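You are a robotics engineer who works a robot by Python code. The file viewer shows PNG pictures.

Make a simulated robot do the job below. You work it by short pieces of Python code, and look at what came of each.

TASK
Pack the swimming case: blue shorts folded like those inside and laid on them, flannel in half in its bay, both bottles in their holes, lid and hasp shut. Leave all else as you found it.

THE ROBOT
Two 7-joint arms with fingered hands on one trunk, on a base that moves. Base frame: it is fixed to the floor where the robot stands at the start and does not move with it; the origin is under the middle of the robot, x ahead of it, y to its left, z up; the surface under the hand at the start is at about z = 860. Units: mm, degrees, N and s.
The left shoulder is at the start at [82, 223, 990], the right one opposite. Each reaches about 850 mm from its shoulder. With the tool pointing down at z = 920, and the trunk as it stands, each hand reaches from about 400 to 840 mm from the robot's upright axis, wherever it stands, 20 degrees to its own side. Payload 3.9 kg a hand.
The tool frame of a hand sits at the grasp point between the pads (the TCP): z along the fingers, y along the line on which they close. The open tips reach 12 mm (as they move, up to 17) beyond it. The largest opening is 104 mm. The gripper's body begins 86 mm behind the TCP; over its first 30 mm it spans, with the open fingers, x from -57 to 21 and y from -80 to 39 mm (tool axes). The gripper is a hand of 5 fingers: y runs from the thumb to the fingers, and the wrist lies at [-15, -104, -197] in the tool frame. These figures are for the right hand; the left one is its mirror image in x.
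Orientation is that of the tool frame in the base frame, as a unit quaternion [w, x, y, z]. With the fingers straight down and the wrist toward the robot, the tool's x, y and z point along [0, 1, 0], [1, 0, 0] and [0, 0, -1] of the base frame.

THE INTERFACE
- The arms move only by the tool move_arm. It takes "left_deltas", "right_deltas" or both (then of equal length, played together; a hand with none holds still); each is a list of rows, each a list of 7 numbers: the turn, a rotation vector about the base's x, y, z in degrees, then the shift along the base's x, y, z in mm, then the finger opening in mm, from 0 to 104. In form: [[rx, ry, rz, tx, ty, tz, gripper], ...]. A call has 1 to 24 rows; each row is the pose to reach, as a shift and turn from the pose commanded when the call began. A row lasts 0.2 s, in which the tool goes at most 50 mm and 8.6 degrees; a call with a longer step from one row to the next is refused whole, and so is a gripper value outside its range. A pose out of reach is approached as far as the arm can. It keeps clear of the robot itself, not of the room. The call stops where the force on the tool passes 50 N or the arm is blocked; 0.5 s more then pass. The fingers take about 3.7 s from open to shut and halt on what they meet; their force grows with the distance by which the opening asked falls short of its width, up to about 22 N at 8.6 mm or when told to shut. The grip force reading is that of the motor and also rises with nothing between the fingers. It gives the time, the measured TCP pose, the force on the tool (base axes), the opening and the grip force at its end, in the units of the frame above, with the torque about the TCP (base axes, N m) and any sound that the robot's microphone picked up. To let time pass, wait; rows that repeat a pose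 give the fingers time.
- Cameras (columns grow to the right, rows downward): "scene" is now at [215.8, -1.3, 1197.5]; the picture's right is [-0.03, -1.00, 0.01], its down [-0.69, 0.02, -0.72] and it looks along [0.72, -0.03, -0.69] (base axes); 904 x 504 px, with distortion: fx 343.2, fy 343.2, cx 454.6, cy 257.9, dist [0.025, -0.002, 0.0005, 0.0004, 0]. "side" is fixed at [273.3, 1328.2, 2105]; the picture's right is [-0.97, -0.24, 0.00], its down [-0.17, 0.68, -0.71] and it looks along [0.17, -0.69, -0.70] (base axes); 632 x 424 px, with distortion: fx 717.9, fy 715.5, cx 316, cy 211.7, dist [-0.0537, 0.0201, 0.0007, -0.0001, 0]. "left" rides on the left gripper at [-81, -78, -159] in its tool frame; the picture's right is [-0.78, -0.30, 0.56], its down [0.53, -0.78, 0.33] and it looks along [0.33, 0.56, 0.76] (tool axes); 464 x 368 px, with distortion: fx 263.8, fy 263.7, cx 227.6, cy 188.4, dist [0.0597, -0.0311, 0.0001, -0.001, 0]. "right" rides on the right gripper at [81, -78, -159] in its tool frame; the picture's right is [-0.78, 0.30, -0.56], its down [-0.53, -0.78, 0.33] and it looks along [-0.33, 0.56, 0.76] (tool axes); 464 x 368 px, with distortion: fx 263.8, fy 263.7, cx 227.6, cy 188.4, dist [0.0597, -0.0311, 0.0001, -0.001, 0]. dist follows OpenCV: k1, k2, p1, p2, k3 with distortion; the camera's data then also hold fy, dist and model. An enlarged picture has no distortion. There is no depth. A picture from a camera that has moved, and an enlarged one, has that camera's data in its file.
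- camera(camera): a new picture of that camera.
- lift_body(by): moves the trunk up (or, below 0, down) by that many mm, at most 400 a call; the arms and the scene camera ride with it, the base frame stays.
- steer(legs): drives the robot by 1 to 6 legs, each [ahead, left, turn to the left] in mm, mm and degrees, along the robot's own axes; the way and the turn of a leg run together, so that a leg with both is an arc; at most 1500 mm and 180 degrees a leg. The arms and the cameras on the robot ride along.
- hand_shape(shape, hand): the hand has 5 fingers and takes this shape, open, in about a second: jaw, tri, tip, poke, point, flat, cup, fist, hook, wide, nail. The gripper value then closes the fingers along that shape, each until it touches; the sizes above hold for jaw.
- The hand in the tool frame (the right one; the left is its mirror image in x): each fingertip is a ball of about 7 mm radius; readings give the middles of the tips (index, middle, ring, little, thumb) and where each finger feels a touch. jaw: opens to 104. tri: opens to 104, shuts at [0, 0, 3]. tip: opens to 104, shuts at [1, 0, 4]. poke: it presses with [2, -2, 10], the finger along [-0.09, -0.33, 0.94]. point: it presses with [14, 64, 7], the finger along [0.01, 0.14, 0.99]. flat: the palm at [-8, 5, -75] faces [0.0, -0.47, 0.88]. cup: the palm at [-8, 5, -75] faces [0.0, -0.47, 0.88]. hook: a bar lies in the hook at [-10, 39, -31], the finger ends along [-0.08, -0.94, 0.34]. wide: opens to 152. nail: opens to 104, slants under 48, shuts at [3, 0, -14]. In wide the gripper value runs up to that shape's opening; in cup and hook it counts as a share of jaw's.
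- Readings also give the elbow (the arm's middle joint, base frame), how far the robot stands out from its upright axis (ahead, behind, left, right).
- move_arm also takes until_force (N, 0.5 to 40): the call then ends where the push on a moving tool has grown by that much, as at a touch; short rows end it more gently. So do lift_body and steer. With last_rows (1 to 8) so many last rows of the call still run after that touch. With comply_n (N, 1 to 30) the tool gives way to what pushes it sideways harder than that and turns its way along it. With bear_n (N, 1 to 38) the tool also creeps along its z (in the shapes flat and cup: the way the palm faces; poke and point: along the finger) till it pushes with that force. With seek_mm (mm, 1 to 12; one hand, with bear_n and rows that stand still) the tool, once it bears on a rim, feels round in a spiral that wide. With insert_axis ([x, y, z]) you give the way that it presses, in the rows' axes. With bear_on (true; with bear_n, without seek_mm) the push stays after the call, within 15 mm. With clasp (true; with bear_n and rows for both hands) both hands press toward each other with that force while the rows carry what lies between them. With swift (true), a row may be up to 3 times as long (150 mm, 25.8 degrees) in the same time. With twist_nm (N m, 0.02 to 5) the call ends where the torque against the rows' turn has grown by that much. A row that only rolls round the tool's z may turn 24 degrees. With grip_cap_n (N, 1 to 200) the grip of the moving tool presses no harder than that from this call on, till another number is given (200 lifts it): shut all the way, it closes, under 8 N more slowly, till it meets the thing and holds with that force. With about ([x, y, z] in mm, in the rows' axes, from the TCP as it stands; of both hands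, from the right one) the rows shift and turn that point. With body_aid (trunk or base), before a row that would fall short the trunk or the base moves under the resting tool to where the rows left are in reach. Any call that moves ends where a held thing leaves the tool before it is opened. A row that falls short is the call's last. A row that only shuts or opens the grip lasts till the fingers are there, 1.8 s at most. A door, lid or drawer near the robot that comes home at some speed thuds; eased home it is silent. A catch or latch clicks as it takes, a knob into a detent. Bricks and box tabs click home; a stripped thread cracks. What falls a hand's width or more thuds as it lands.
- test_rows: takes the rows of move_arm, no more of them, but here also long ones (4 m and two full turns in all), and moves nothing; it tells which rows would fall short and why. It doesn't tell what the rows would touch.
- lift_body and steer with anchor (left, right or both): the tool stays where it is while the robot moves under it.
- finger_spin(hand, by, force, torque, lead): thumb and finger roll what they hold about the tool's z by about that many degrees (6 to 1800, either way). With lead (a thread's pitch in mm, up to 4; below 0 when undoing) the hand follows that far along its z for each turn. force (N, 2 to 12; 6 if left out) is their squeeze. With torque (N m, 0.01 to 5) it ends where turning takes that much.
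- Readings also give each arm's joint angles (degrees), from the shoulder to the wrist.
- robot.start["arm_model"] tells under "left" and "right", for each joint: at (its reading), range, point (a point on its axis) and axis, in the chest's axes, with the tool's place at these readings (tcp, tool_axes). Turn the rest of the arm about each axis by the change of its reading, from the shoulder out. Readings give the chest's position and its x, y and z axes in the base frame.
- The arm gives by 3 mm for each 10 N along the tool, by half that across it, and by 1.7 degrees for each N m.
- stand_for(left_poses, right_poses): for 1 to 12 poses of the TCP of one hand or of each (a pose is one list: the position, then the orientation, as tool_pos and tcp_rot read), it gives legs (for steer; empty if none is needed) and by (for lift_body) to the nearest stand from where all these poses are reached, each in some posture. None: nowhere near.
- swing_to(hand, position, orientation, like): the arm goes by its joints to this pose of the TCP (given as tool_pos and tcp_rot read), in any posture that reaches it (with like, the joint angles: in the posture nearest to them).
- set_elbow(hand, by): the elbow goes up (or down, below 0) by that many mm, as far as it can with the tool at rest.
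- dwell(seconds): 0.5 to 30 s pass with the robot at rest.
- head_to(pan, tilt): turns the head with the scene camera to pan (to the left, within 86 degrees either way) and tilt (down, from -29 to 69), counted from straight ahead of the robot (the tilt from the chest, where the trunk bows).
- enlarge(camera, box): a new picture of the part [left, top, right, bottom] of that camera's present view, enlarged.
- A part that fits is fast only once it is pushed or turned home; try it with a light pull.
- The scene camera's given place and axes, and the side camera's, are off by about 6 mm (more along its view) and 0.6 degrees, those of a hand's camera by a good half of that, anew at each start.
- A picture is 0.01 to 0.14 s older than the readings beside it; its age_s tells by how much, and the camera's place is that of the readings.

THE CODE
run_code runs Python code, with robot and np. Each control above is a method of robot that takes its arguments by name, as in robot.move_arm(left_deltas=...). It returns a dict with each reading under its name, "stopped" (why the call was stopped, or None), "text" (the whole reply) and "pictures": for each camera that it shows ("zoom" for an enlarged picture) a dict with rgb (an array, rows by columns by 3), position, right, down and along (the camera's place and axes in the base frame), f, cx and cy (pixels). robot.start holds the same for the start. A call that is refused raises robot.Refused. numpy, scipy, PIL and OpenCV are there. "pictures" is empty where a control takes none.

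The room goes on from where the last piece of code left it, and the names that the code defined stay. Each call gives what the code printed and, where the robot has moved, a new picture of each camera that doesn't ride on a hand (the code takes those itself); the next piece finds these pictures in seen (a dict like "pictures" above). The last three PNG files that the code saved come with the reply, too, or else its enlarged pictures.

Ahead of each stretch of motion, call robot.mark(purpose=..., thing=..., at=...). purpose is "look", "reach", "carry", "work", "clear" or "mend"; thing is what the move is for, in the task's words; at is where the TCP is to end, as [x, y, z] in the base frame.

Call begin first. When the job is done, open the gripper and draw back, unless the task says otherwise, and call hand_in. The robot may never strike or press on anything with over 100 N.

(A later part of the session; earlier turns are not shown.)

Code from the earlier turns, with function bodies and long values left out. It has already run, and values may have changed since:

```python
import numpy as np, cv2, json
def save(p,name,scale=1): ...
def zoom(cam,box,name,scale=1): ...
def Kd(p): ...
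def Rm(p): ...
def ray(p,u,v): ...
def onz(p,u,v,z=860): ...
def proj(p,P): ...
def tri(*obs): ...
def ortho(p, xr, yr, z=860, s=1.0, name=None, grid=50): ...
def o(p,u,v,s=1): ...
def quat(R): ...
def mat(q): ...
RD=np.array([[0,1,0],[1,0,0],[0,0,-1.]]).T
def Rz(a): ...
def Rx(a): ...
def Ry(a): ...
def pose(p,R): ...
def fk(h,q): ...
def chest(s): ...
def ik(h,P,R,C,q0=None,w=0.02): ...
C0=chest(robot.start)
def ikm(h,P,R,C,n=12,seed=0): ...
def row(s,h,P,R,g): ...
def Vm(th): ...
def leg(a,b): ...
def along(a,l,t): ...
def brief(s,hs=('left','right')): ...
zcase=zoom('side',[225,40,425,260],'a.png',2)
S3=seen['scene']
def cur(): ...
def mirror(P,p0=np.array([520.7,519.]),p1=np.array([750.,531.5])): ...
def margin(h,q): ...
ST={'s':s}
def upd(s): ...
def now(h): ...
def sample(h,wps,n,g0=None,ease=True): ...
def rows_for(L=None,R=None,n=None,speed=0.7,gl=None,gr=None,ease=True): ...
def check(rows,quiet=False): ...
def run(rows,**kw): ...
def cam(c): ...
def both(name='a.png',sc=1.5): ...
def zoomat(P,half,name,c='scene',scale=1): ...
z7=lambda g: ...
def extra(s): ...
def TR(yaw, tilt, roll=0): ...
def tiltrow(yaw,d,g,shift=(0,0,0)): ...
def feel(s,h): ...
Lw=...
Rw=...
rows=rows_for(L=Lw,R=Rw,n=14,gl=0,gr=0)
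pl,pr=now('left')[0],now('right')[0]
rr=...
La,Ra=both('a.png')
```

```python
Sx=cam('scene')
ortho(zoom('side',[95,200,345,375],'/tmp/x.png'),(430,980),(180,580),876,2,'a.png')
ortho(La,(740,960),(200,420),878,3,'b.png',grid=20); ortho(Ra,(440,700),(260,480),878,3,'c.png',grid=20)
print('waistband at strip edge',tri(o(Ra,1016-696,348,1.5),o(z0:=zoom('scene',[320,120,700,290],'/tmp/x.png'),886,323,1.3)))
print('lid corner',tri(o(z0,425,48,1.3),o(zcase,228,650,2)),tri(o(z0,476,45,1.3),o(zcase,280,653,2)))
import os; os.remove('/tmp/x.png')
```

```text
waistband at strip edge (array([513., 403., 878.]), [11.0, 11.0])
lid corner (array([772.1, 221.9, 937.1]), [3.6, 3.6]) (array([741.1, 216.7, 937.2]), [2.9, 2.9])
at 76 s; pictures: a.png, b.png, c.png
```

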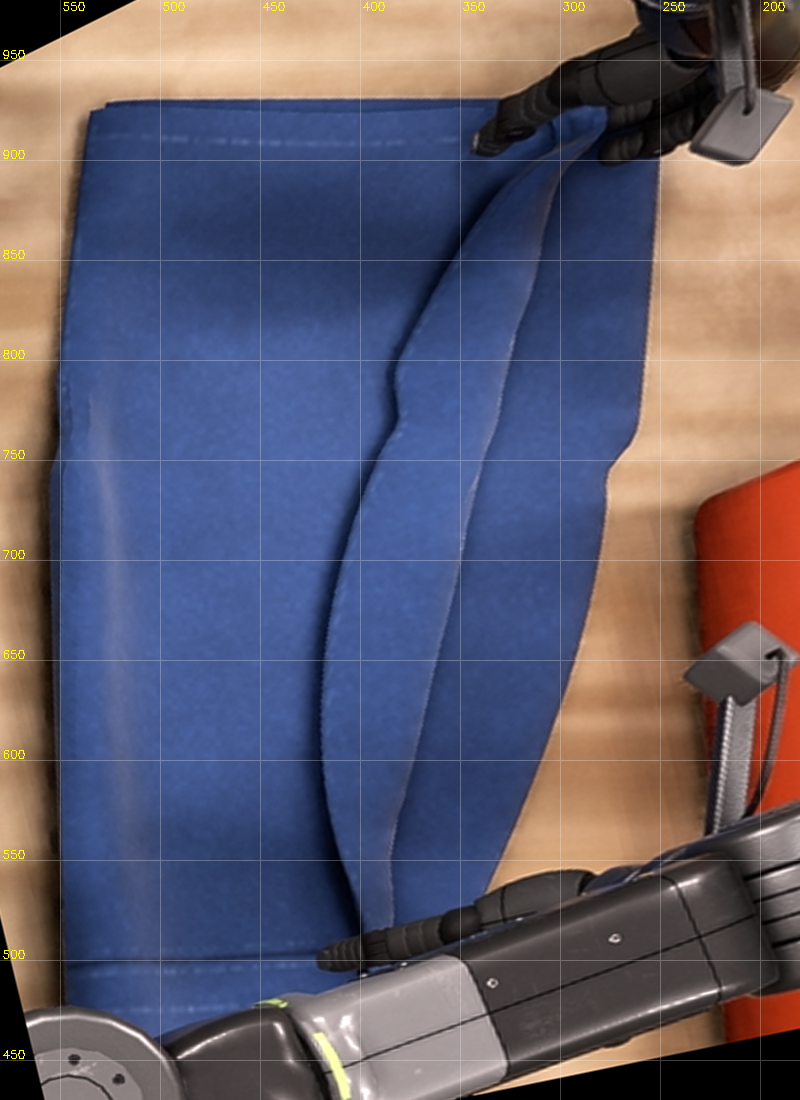

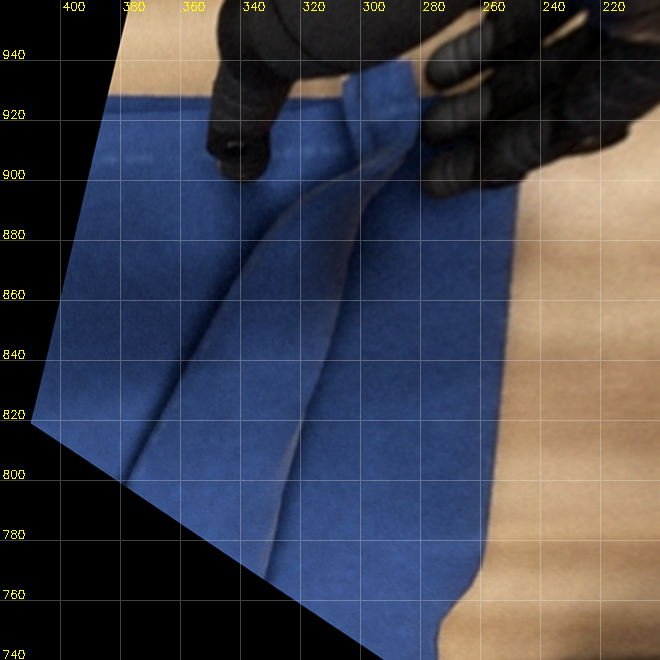

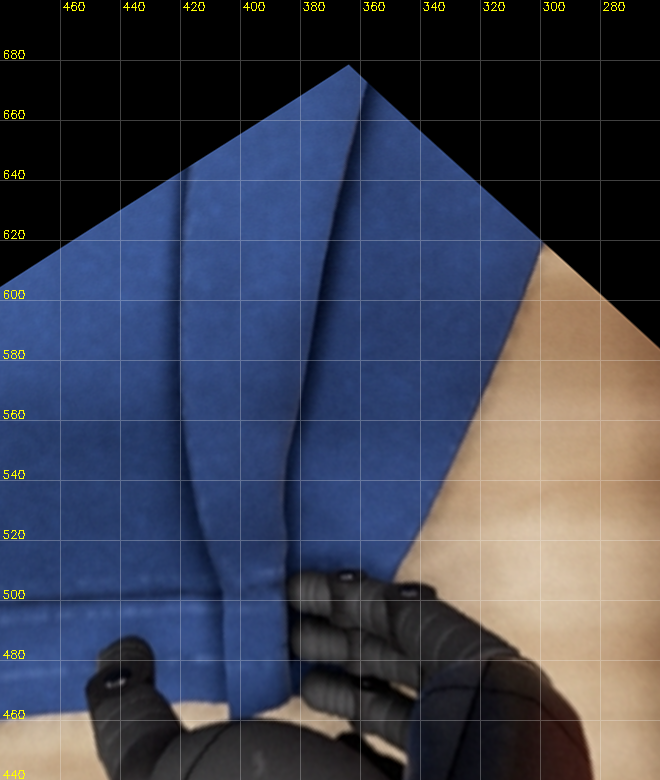

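```python
robot.mark(purpose='mend',thing='blue shorts',at=[635,315,880])
RRp=TR(-65,10); RLp=TR(-106,10)
Rw=[([497,408,915],TR(-86,-22),46),([508,435,918],TR(-76,-6),18),([518,446,895],TR(-67,8),0),([520,442,880],RRp,0)]
Lw=[([900,318,915],TR(-90,-1),46),([892,352,918],TR(-98,4),18),([886,370,895],TR(-105,9),0),([885,366,880],RLp,0)]
rows=rows_for(L=Lw,R=Rw,n=11)
if check(rows,True):
    s=run(rows)
    Rw=[([538,402,880],RRp,0),([578,357,880],RRp,0),([635,315,880],RRp,0)]
    Lw=[([873,322,880],RLp,0),([852,290,880],RLp,0),([830,272,880],RLp,0)]
    rows=rows_for(L=Lw,R=Rw,n=10,gl=0,gr=0)
    if check(rows,True): s=run(rows)
    La,Ra=both('a.png'); z=zoom('scene',[320,120,700,290],'b.png',1.3); z=zoom('side',[95,210,345,375],'c.png',2)
```

```text
t 79.1 stopped None base [720.7, 1080.8, -86.3] chest [723.3, 1036.0, 999.8]
  left [884.6, 365.8, 879.6] [0.085, 0.986, -0.141, -0.012] F [0.5, 0.6, -0.4] w 0.0 g 22.0 q [106.6, 31.1, -80.8, 75.7, 67.9, -57.9, 29.2]
  right [519.8, 442.8, 878.6] [0.083, 0.972, 0.217, 0.019] F [-0.9, 0.1, 0.1] w 0.0 g 22.0 q [109.2, 58.4, -84.0, 100.9, -104.5, 55.8, -154.4]
t 83.3 stopped None base [720.7, 1080.8, -86.3] chest [723.5, 1035.1, 1000.1]
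  left [830.5, 271.7, 880.3] [0.089, 0.986, -0.137, -0.016] F [0.2, 0.3, -0.2] w 0.0 g 21.7 q [107.7, 5.6, -77.8, 32.0, 74.9, -52.0, 8.6]
  right [635.4, 314.4, 880.0] [0.086, 0.972, 0.217, 0.018] F [-1.0, -0.2, -0.2] w 0.0 g 21.9 q [108.5, 27.3, -83.8, 63.2, -103.9, 53.1, -162.2]
at 87 s; pictures: scene, side, a.png, b.png, c.png
```

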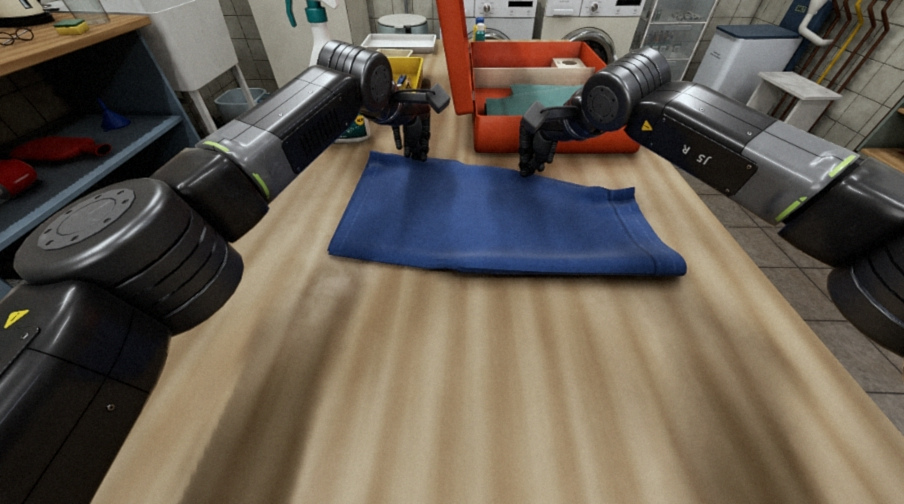

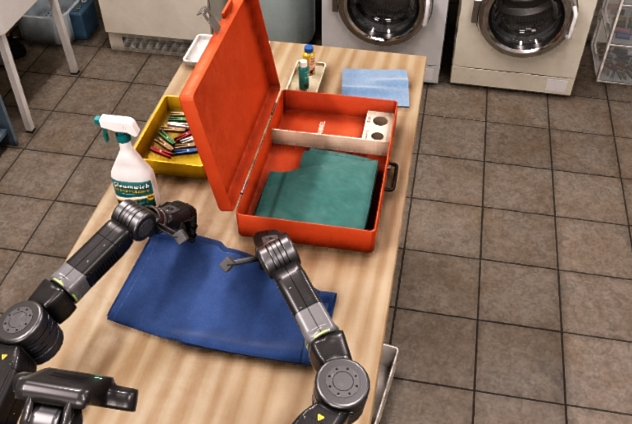

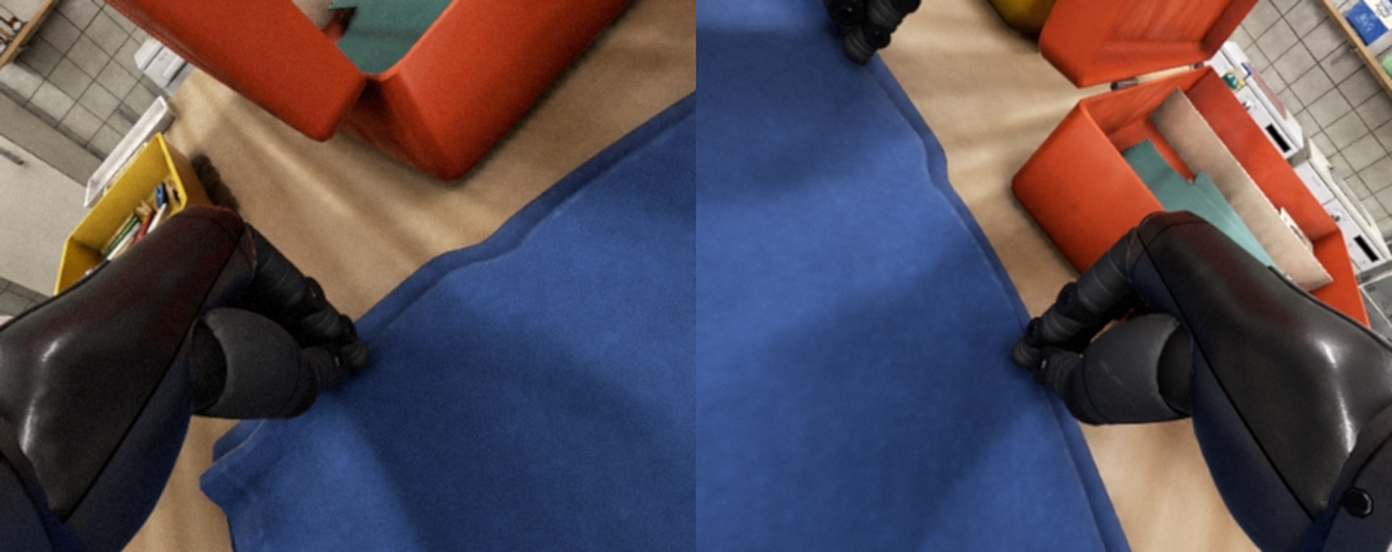

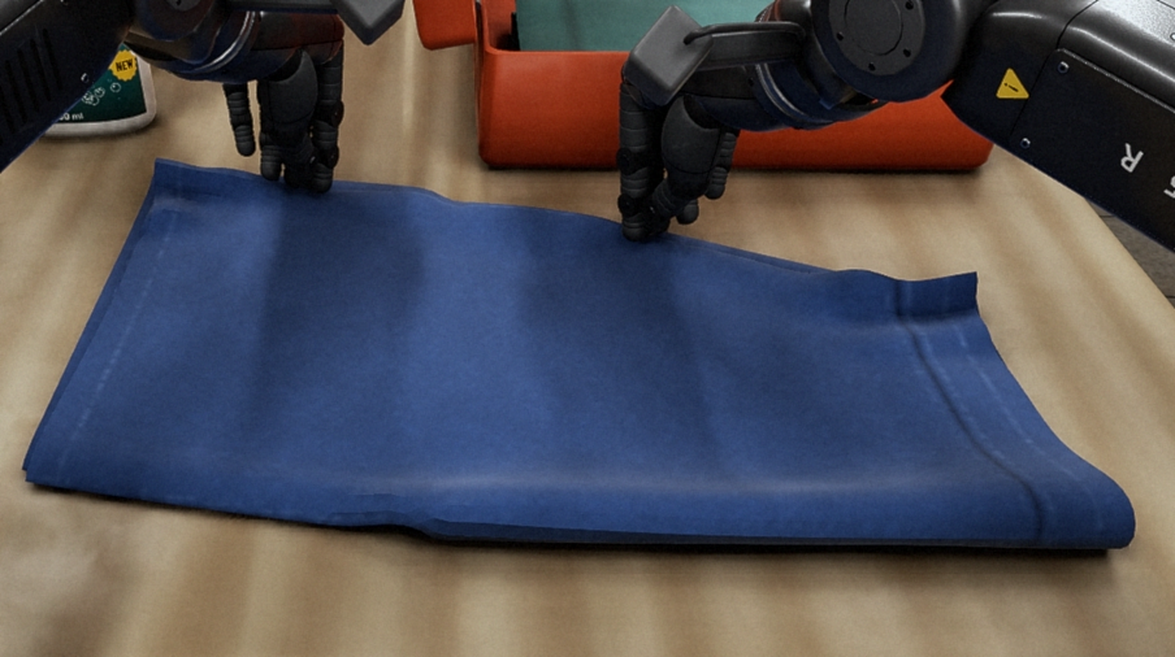

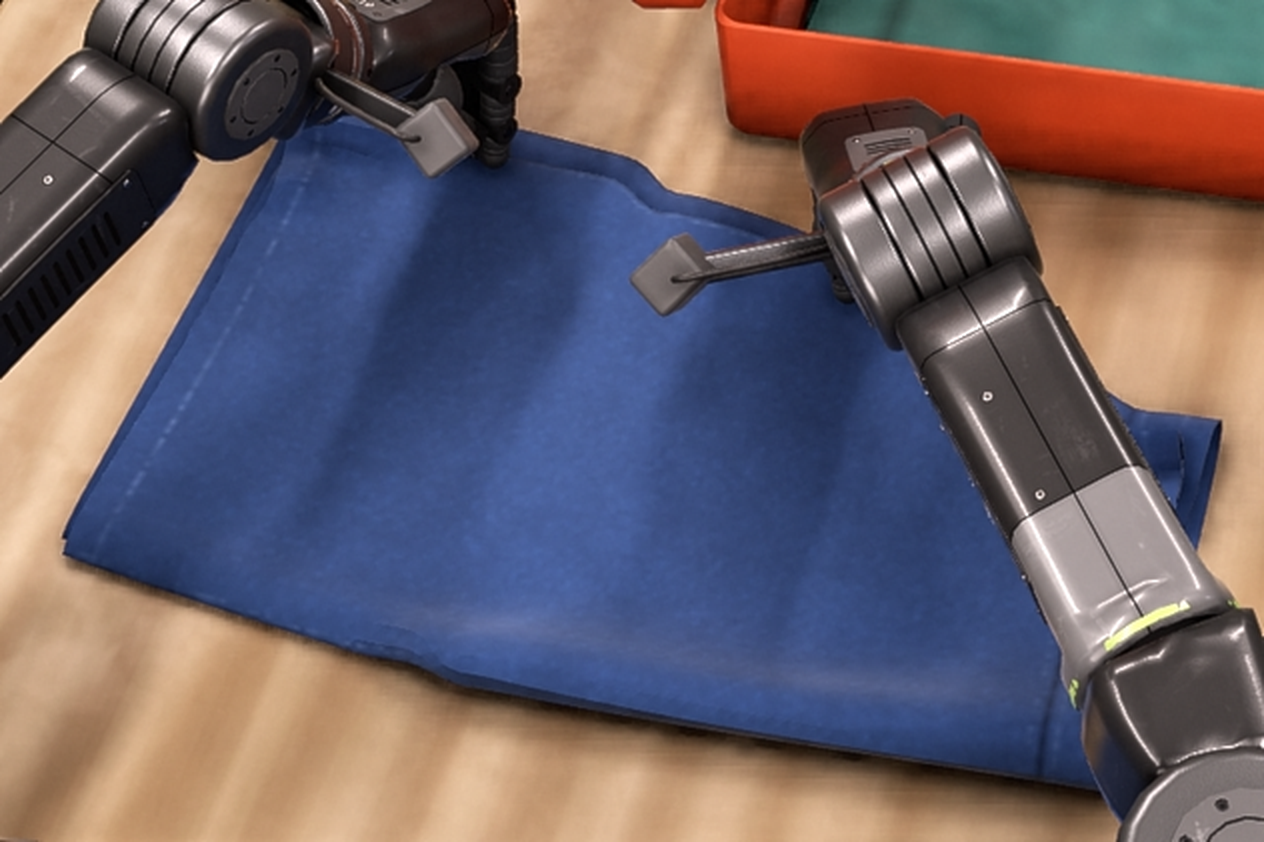

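```python
ortho(S3,(-1400,600),(-1500,1300),0,0.35,'a.png',grid=200)
print('bucket',onz(S3,780,193,0).round(),'slippers',onz(S3,830,240,0).round(),'stool',onz(S3,705,162,0).round())
def HR(h,yaw,tilt,phi=18):
    return Rz(yaw)@Ry(-tilt)@Rx(-phi if h=='left' else phi)@RD
print(HR('right',0,0).round(2))
Cb=(np.array([44.3,0,999.5]),C0[1])
path=[(670,960,0),(670,875,0),(600,875,0),(545,860,35),(560,1000,40),(590,1200,55),(605,1390,60),(680,1390,60),(660,1330,55),(520,1230,45),(440,1150,30),(520,1130,15),(620,1050,-5),(680,950,-15)]
for h,sg in (('left',1),('right',-1)):
    q=np.array(s[h+'_joint angles'])
    for x,z,t in path:
        q,e,a,pts=ik(h,np.array([x,sg*68,z],float),HR(h,0,t),Cb,q,w=0.03)
        print(h,x,z,t,q.round(),round(e),round(a),'elbow',pts[3].round(),'wrist',pts[5].round())
```

```text
bucket [-1112.  -821.     0.] slippers [-1105.  -396.     0.] stool [ -842. -1179.     0.]
[[ 0.    1.    0.  ]
 [ 0.95  0.    0.31]
 [ 0.31  0.   -0.95]]
left 670 960 0 [114.  28. -76.  79.  75. -74.  58.] 0 0 elbow [ 376.  357. 1041.] wrist [ 566.  143. 1143.]
left 670 875 0 [106.  30. -79.  84.  68. -67.  62.] 0 0 elbow [374. 370. 999.] wrist [ 566.  143. 1058.]
left 600 875 0 [106.  37. -79. 102.  65. -71.  73.] 0 0 elbow [354. 404. 998.] wrist [ 496.  143. 1058.]
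left 545 860 35 [ 88.  46. -81. 133.   8. -74.  94.] 0 0 elbow [315. 443. 925.] wrist [355. 143. 950.]
left 560 1000 40 [104.  44. -71. 130.  27. -77.  86.] 0 0 elbow [332. 434. 995.] wrist [ 362.  143. 1073.]
left 590 1200 55 [121.  38. -64. 112.  35. -71.  73.] 0 0 elbow [ 339.  407. 1076.] wrist [ 380.  143. 1219.]
left 605 1390 60 [139.  24. -59.  78.  46. -65.  53.] 0 0 elbow [ 330.  339. 1169.] wrist [ 394.  143. 1391.]
left 680 1390 60 [137.  18. -61.  61.  47. -54.  45.] 0 0 elbow [ 346.  305. 1167.] wrist [ 469.  143. 1391.]
left 660 1330 55 [132.  24. -61.  76.  46. -61.  53.] 0 0 elbow [ 349.  338. 1141.] wrist [ 450.  143. 1349.]
left 520 1230 45 [132.  36. -60. 112.  54. -85.  72.] 0 0 elbow [ 322.  400. 1125.] wrist [ 317.  143. 1286.]
left 440 1150 30 [133.  38. -57. 125.  71. -97.  85.] 0 0 elbow [ 312.  411. 1126.] wrist [ 258.  143. 1256.]
left 520 1130 15 [127.  34. -61. 105.  75. -93.  73.] 0 0 elbow [ 338.  390. 1107.] wrist [ 372.  143. 1280.]
left 620 1050 -5 [119.  25. -65.  76.  79. -91.  58.] 0 0 elbow [ 375.  342. 1074.] wrist [ 532.  143. 1241.]
left 680 950 -15 [111.  17. -68.  57.  79. -87.  46.] 0 0 elbow [ 397.  302. 1035.] wrist [ 626.  143. 1154.]
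right 670 960 0 [ 117.   28.  -82.   78. -102.   70. -121.] 0 0 elbow [ 373. -361. 1058.] wrist [ 566. -143. 1143.]
right 670 875 0 [ 110.   30.  -85.   84. -109.   63. -116.] 0 0 elbow [ 373. -374. 1017.] wrist [ 566. -143. 1058.]
right 600 875 0 [ 110.   37.  -85.  102. -113.   68. -104.] 0 0 elbow [ 353. -408. 1019.] wrist [ 496. -143. 1058.]
right 545 860 35 [ 123.   40. -114.  132. -162.   70.  -63.] 6 4 elbow [ 332. -423. 1064.] wrist [ 361. -136.  971.]
right 560 1000 40 [ 136.   44. -107.  130. -151.   66.  -71.] 0 0 elbow [ 299. -436. 1116.] wrist [ 362. -143. 1073.]
right 590 1200 55 [ 150.   40. -100.  112. -141.   57.  -85.] 0 0 elbow [ 269. -421. 1175.] wrist [ 380. -143. 1219.]
right 605 1390 60 [ 158.   28.  -92.   78. -119.   49. -114.] 0 0 elbow [ 261. -362. 1228.] wrist [ 394. -143. 1391.]
right 680 1390 60 [ 152.   21.  -92.   61. -116.   41. -123.] 0 0 elbow [ 296. -322. 1219.] wrist [ 469. -143. 1391.]
right 660 1330 55 [ 151.   27.  -94.   76. -120.   46. -113.] 0 0 elbow [ 290. -357. 1207.] wrist [ 450. -143. 1349.]
right 520 1230 45 [ 158.   41.  -93.  112. -116.   65.  -95.] 0 0 elbow [ 238. -423. 1200.] wrist [ 317. -143. 1286.]
right 440 1150 30 [162.  44. -90. 125. -99.  74. -89.] 0 0 elbow [ 218. -438. 1199.] wrist [ 258. -143. 1256.]
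right 520 1130 15 [ 152.   38.  -93.  105.  -91.   72. -103.] 0 0 elbow [ 266. -412. 1187.] wrist [ 372. -143. 1280.]
right 620 1050 -5 [ 136.   27.  -94.   76.  -81.   74. -122.] 0 0 elbow [ 339. -356. 1146.] wrist [ 532. -143. 1241.]
right 680 950 -15 [ 124.   19.  -95.   56.  -78.   74. -134.] 0 0 elbow [ 382. -311. 1093.] wrist [ 626. -143. 1154.]
at 87 s; pictures: a.png
```

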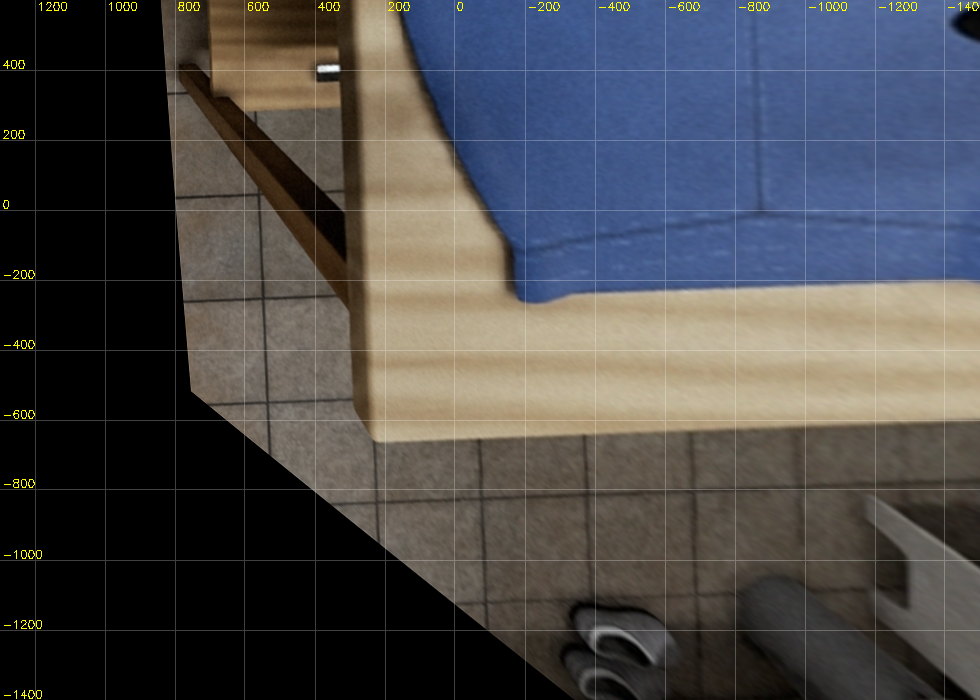

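```python
def rel(a,l,z,b=None):
    b=ST['s']['robot x, y, heading'] if b is None else b
    return np.array([b[0],b[1],0])+Rz(b[2])@np.array([a,l,z],float)
hd=s['robot x, y, heading'][2]
robot.mark(purpose='clear',thing='blue shorts',at=list(rel(640,85,965).round()))
Lw=[([832,280,910],RLp,8),(rel(640,85,965),HR('left',hd,0),66)]
Rw=[([634,322,910],RRp,8),(rel(640,-85,965),HR('right',hd,0),66)]
rows=rows_for(L=Lw,R=Rw,n=11)
if check(rows,True): s=run(rows)
b0=s['robot x, y, heading']
P1=[705,1200,b0[2]]; P2=[-130,800,-8]; P3=[-225,432,2]
ls=[leg(b0,P1),leg(P1,P2),leg(P2,P3)]; print(np.round(ls))
for a,l in zip((b0,P1,P2),ls):
    for t in (0.2,0.4,0.6,0.8,1):
        p=along(a,l,t); print(p.round(),'leg',np.hypot(p[0]-385,p[1]-775).round(),'corner',np.hypot(p[0]-335,p[1]-825).round(),'rear',rel(-440,0,0,p)[:2].round(),'hands',rel(700,0,0,p)[:2].round())
D6=cam('side'); ortho(zoom('side',[95,200,395,385],'b.png'),(320,980),(180,620),868,1.6,'a.png'); None
```

```text
t 91.9 stopped None base [720.7, 1080.8, -86.3] chest [724.0, 1035.2, 998.3]
  left [846.6, 448.3, 966.0] [0.004, 0.987, 0.031, -0.155] F [0.2, -0.2, -0.7] w 64.8 g 0.2 q [116.0, 33.6, -77.0, 87.7, 76.5, -75.4, 61.9]
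  right [677.5, 436.9, 965.3] [-0.007, 0.987, 0.03, 0.155] F [-1.0, -0.6, -0.1] w 66.6 g 0.0 q [119.5, 33.5, -82.5, 87.1, -100.4, 72.1, -117.4]
[[-120.   -8.    0.]
 [-297. -957.   78.]
 [ -76. -373.   10.]]
[ 718. 1105.  -86.] leg 468.0 corner 474.0 rear [ 689. 1544.] hands [763. 406.]
[ 714. 1128.  -86.] leg 483.0 corner 486.0 rear [ 686. 1568.] hands [760. 430.]
[ 711. 1152.  -86.] leg 499.0 corner 499.0 rear [ 683. 1591.] hands [756. 454.]
[ 708. 1176.  -86.] leg 515.0 corner 512.0 rear [ 680. 1615.] hands [753. 478.]
[ 705. 1200.  -86.] leg 532.0 corner 527.0 rear [ 677. 1639.] hands [750. 501.]
[ 506. 1220.  -71.] leg 461.0 corner 430.0 rear [ 360. 1635.] hands [738. 560.]
[ 309. 1185.  -55.] leg 417.0 corner 361.0 rear [  57. 1546.] hands [711. 612.]
[ 129. 1099.  -39.] leg 413.0 corner 343.0 rear [-211. 1378.] hands [671. 656.]
[-21. 967. -24.] leg 449.0 corner 383.0 rear [-424. 1144.] hands [620. 686.]
[-130.  800.   -8.] leg 516.0 corner 466.0 rear [-566.  861.] hands [563. 703.]
[-154.  728.   -6.] leg 541.0 corner 499.0 rear [-592.  774.] hands [542. 655.]
[-176.  655.   -4.] leg 573.0 corner 538.0 rear [-615.  686.] hands [523. 606.]
[-195.  581.   -2.] leg 611.0 corner 583.0 rear [-634.  597.] hands [505. 557.]
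[-211.  507.    0.] leg 654.0 corner 632.0 rear [-651.  507.] hands [489. 507.]
[-225.  432.    2.] leg 700.0 corner 684.0 rear [-665.  417.] hands [475. 456.]
at 92 s; pictures: scene, side, b.png, a.png
```

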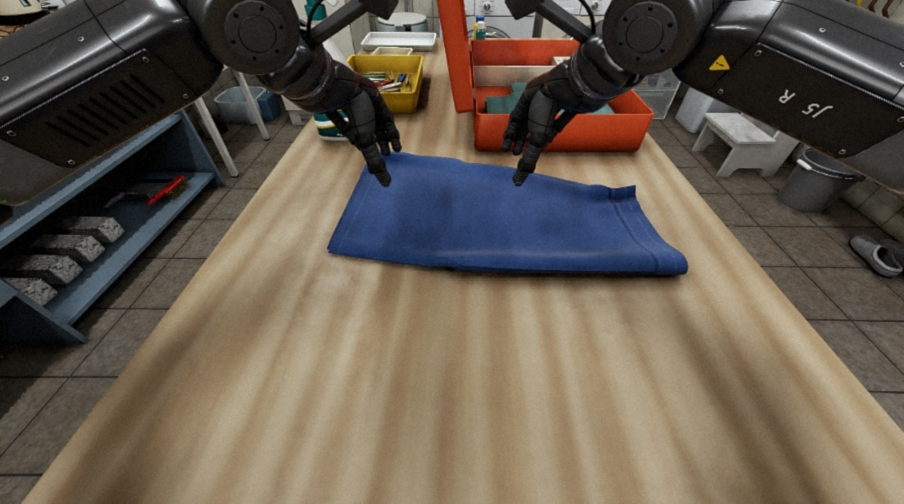

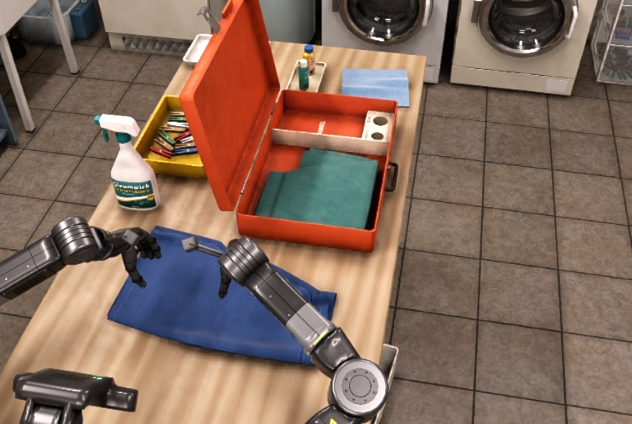

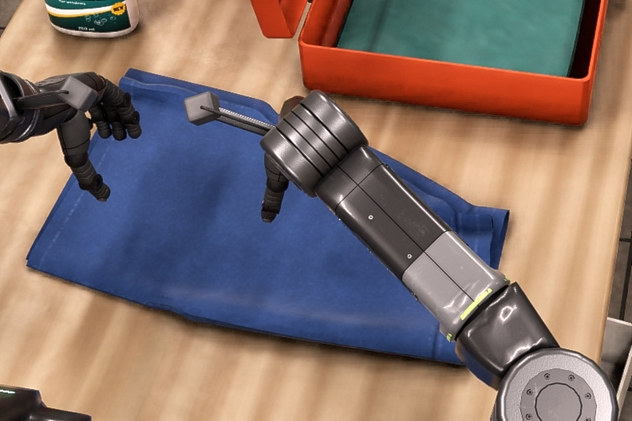

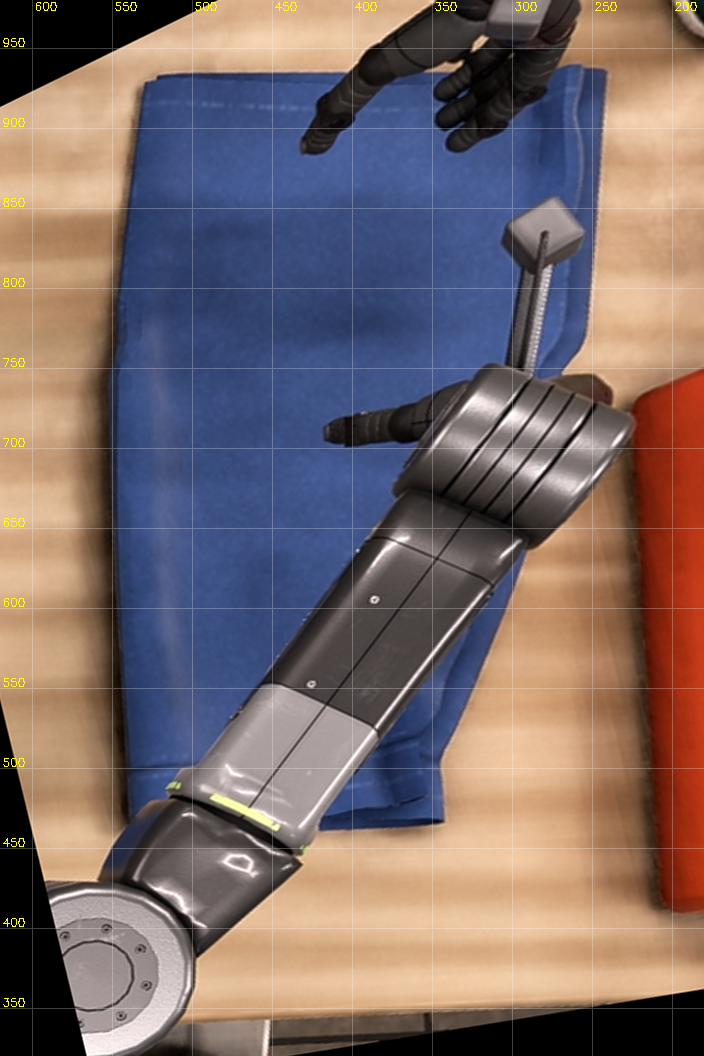

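```python
robot.mark(purpose='reach',thing='blue shorts',at=[425,360,965])
P1=[705,1200,b0[2]]; P2=[-85,815,-10]; P3=[-220,432,1.5]
ls=[leg(b0,P1),leg(P1,P2),leg(P2,P3)]
print(min(np.hypot(*(along(P1,ls[1],t)[:2]-[385,775])) for t in np.linspace(0,1,20)))
s=upd(robot.steer(legs=ls)); brief(s)
La,Ra=both('a.png')
z=zoom('scene',[330,120,600,270],'b.png',1.3)
```

```text
391.9437436683728
t 100.2 stopped None base [-217.3, 442.1, 1.5] chest [-170.4, 443.1, 998.3]
  left [420.6, 544.0, 965.9] [0.11, 0.689, 0.708, -0.109] F [0.1, 0.1, -0.8] w 64.8 g 0.1 q [115.9, 33.6, -77.1, 87.7, 76.5, -75.4, 61.9]
  right [425.7, 374.6, 965.3] [-0.114, 0.69, 0.707, 0.107] F [0.6, -1.1, -0.1] w 67.0 g 0.2 q [119.5, 33.5, -82.5, 87.2, -100.4, 72.1, -117.4]
at 100 s; pictures: scene, side, a.png, b.png
```

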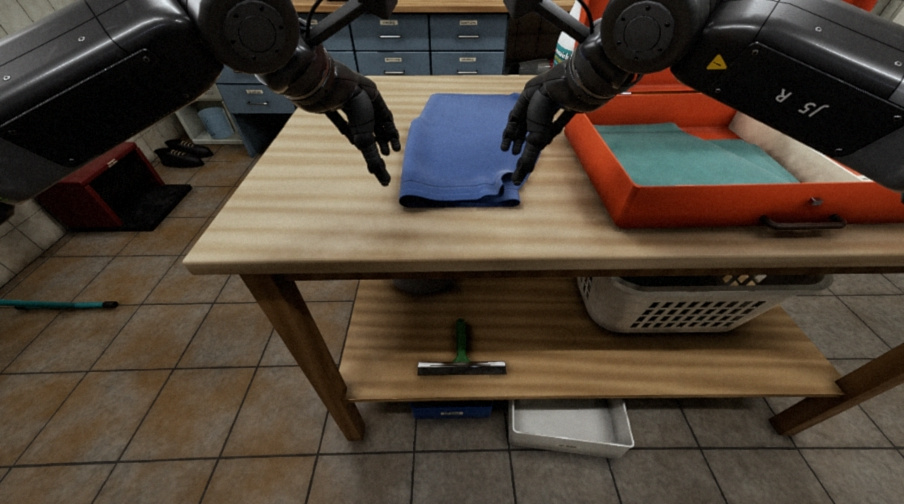

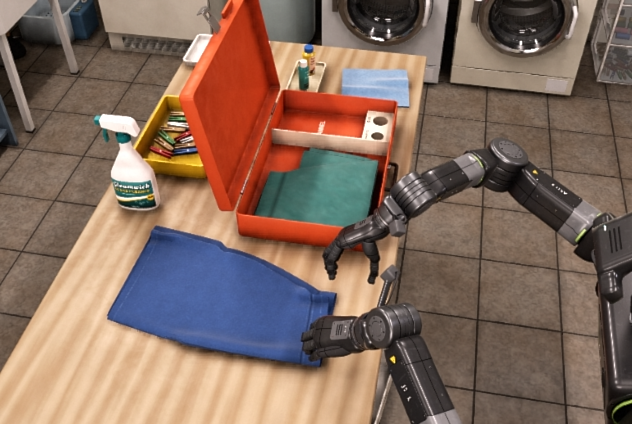

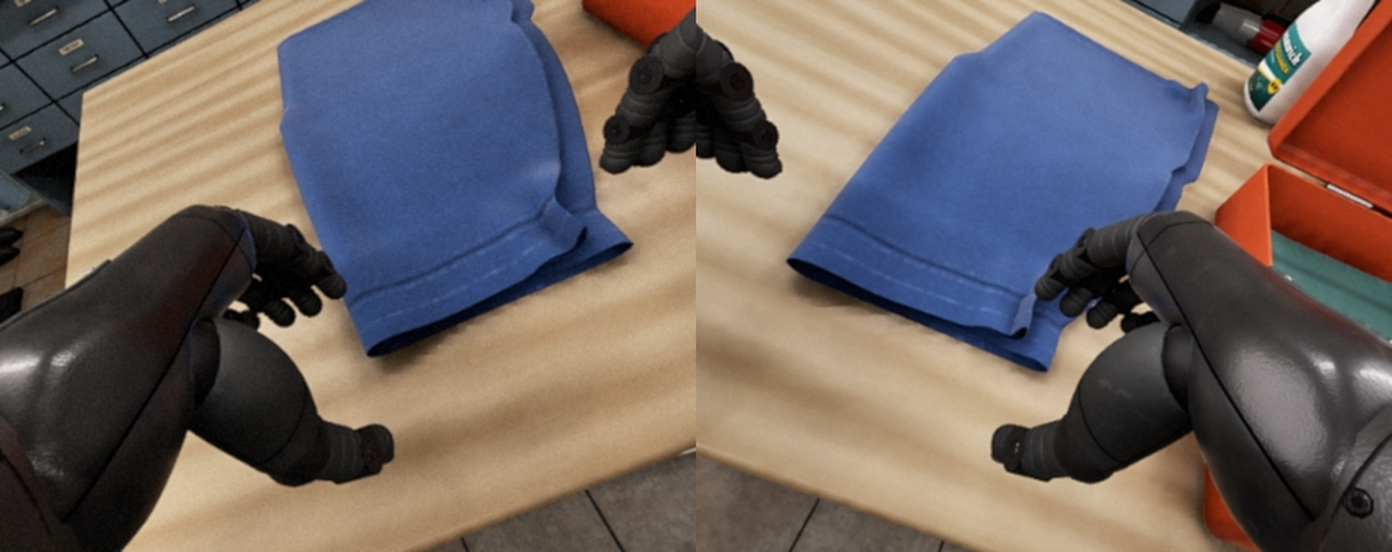

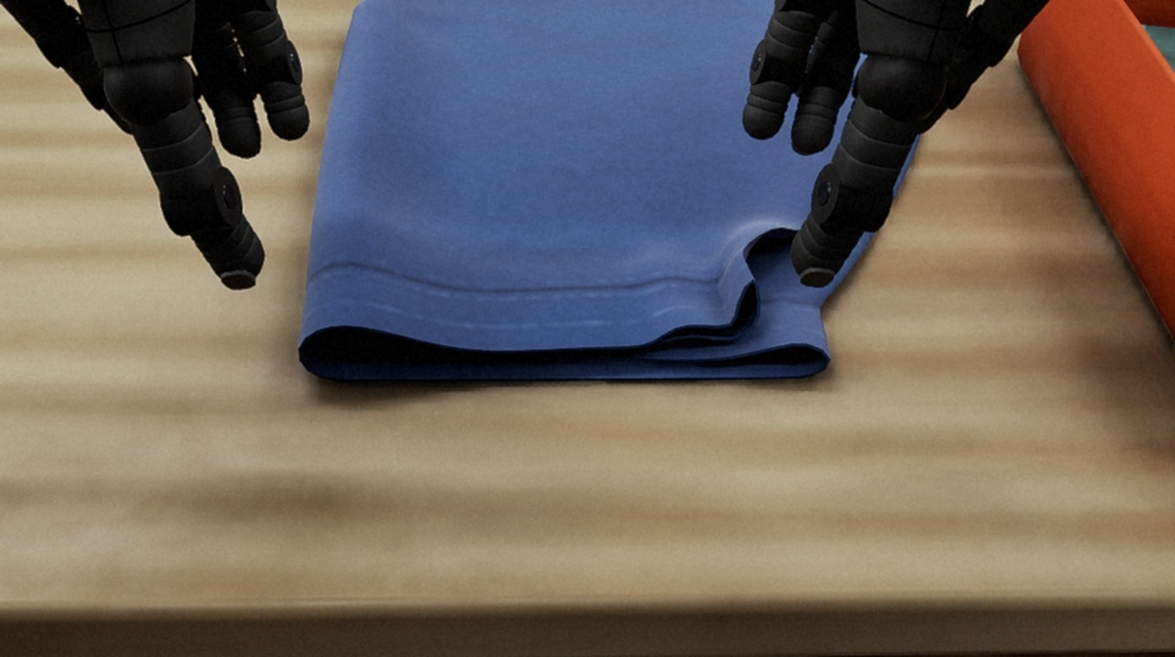

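```python
zw=z
print('outer lower corner',tri(o(La,633,244,1.5),o(Ra,1048-696,370,1.5)), tri(o(La,633,244,1.5),o(Ra,1048-696,370,1.5),o(zw,830,358,1.3)))
print('fold outer',tri(o(La,367,353,1.5),o(Ra,787-696,261,1.5)))
print('curl tip',tri(o(La,584,229,1.5),o(Ra,1025-696,326,1.5),o(zw,753,285,1.3)))
print('table edge L',onz(*o(La,400,546,1.5),z=858).round(),onz(*o(La,690,445,1.5),z=858).round())
print('table edge R',onz(*o(Ra,700-696,450,1.5),z=858).round(),onz(*o(Ra,980-696,545,1.5),z=858).round())
print('table edge S',onz(*o(zw,200,607,1.3),z=858).round(),onz(*o(zw,900,600,1.3),z=858).round())
ortho(La,(300,620),(280,620),864,2.5,'a.png',grid=20); ortho(Ra,(300,620),(280,620),864,2.5,'b.png',grid=20); None
```

```text
outer lower corner (array([465.8, 344.6, 862. ]), [0.5, 0.5]) (array([463.9, 348.1, 866.1]), [0.9, 2.7, 3.4])
fold outer (array([460.7, 545.7, 864.1]), [0.7, 0.7])
curl tip (array([477.5, 378.2, 888.2]), [1.1, 2.3, 3.0])
table edge L [344. 566. 858.] [345. 394. 858.]
table edge R [342. 513. 858.] [350. 349. 858.]
table edge S [335. 564. 858.] [343. 342. 858.]
at 100 s; pictures: a.png, b.png
```

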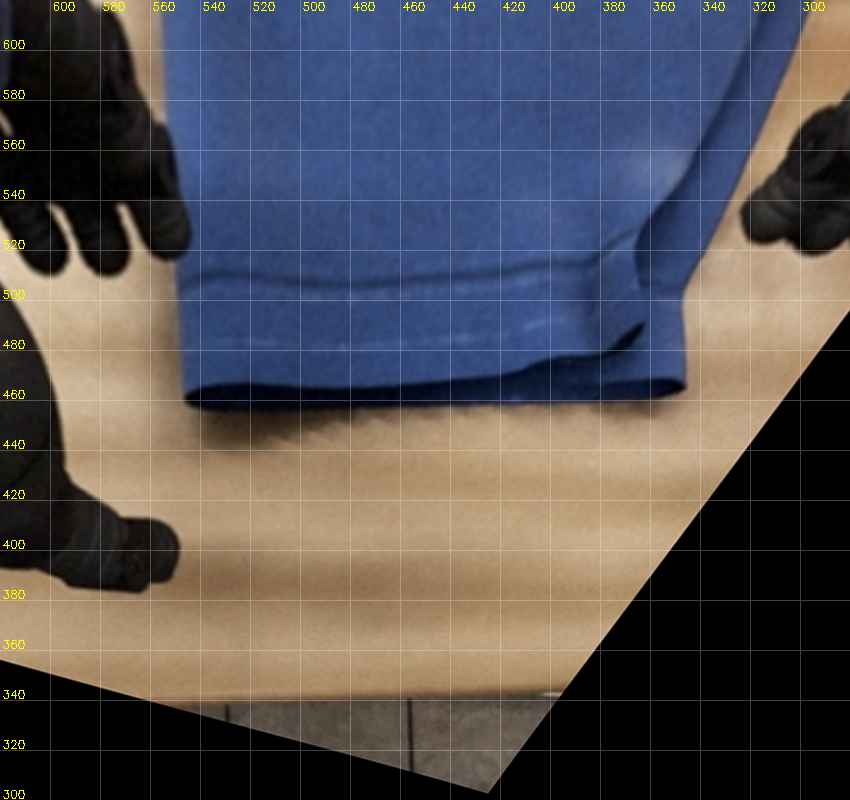

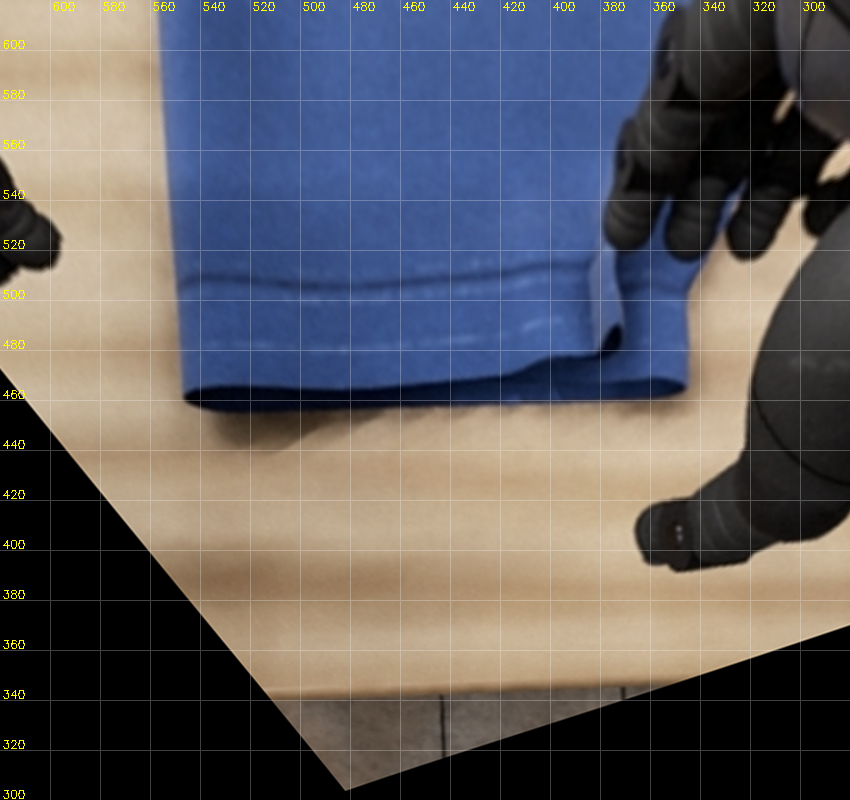

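```python
robot.mark(purpose='reach',thing='blue shorts',at=[466,386,882])
YW=1.5
Rw=[([458,412,920],HR('right',YW,0),66),([466,414,888],HR('right',YW,0),66),([466,400,885],HR('right',YW,0),66),([466,386,884],HR('right',YW,0),66)]
Lw=[([450,545,930],HR('left',YW,0),66),([458,536,905],HR('left',YW,0),66),([461,520,895],HR('left',YW,0),66),([463,508,885],HR('left',YW,0),66)]
rows=rows_for(L=Lw,R=Rw,n=10)
pl,pr=now('left')[0],now('right')[0]
print([round((pl+a[3:6]-pr-b[3:6])[1]) for a,b in zip(np.array(rows['left_deltas']),np.array(rows['right_deltas']))])
if check(rows):
    s=run(rows)
    s=run(dict(left_deltas=[[0,0,0,0,0,-2,66]]*4,right_deltas=[[0,0,0,0,0,-2,66]]*4),bear_n=3); feel(s,'left'); feel(s,'right')
    La,Ra=both('a.png'); z=zoom('scene',[370,130,560,240],'b.png',1.3)
```

```text
[163, 154, 145, 138, 132, 126, 117, 114, 119, 122]
TEST: every row is in reach
left fingertips at the last pose, as now bent (base frame): [[503.0, 502.0, 883.0], [502.0, 519.0, 877.0], [503.0, 535.0, 875.0], [503.0, 553.0, 883.0], [422.0, 506.0, 882.0]]
right fingertips at the last pose, as now bent (base frame): [[506.0, 394.0, 882.0], [506.0, 378.0, 877.0], [507.0, 360.0, 875.0], [508.0, 343.0, 882.0], [425.0, 385.0, 881.0]]
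t 102.5 stopped None base [-217.3, 442.1, 1.5] chest [-169.7, 443.2, 997.4]
  left [463.0, 508.4, 884.8] [0.11, 0.689, 0.708, -0.109] F [0.4, 0.6, -0.1] w 64.8 g 0.0 q [108.9, 26.7, -81.2, 80.3, 69.7, -66.7, 62.7]
  right [465.4, 385.9, 884.1] [-0.111, 0.689, 0.708, 0.11] F [0.5, -0.9, -0.2] w 67.7 g 0.0 q [111.5, 30.4, -85.7, 81.9, -106.7, 63.2, -118.4]
t 103.8 stopped None base [-217.3, 442.0, 1.5] chest [-170.4, 443.2, 997.5]
  left [463.2, 507.0, 880.8] [0.111, 0.689, 0.708, -0.106] F [0.0, 0.7, 2.6] w 65.1 g 0.2 q [108.4, 26.6, -81.4, 80.5, 68.9, -66.3, 63.1]
  right [465.7, 386.9, 880.1] [-0.11, 0.69, 0.707, 0.11] F [0.7, -1.7, 2.2] w 67.7 g 0.1 q [111.1, 30.2, -85.9, 81.9, -107.3, 62.8, -118.1]
   tilt 0.2 T [0.0, -0.17, -0.03] Ttool [-0.15 -0.    0.08] meanF [0.18, 0.52, 1.52] touch None 
   tips [[-6.3, 40.4, 3.6], [10.8, 39.8, 3.8], [26.8, 40.4, 0.3], [41.7, 40.5, -11.5], [0.0, -41.0, 2.4]]
   tilt 0.2 T [0.09, -0.03, 0.07] Ttool [-0.01  0.09 -0.08] meanF [0.6, -1.49, 1.51] touch None 
   tips [[6.3, 40.1, 4.5], [-11.1, 40.1, 4.3], [-27.7, 40.7, -0.5], [-42.5, 41.0, -12.2], [-0.2, -40.8, 3.3]]
at 104 s; pictures: scene, side, a.png, b.png
```

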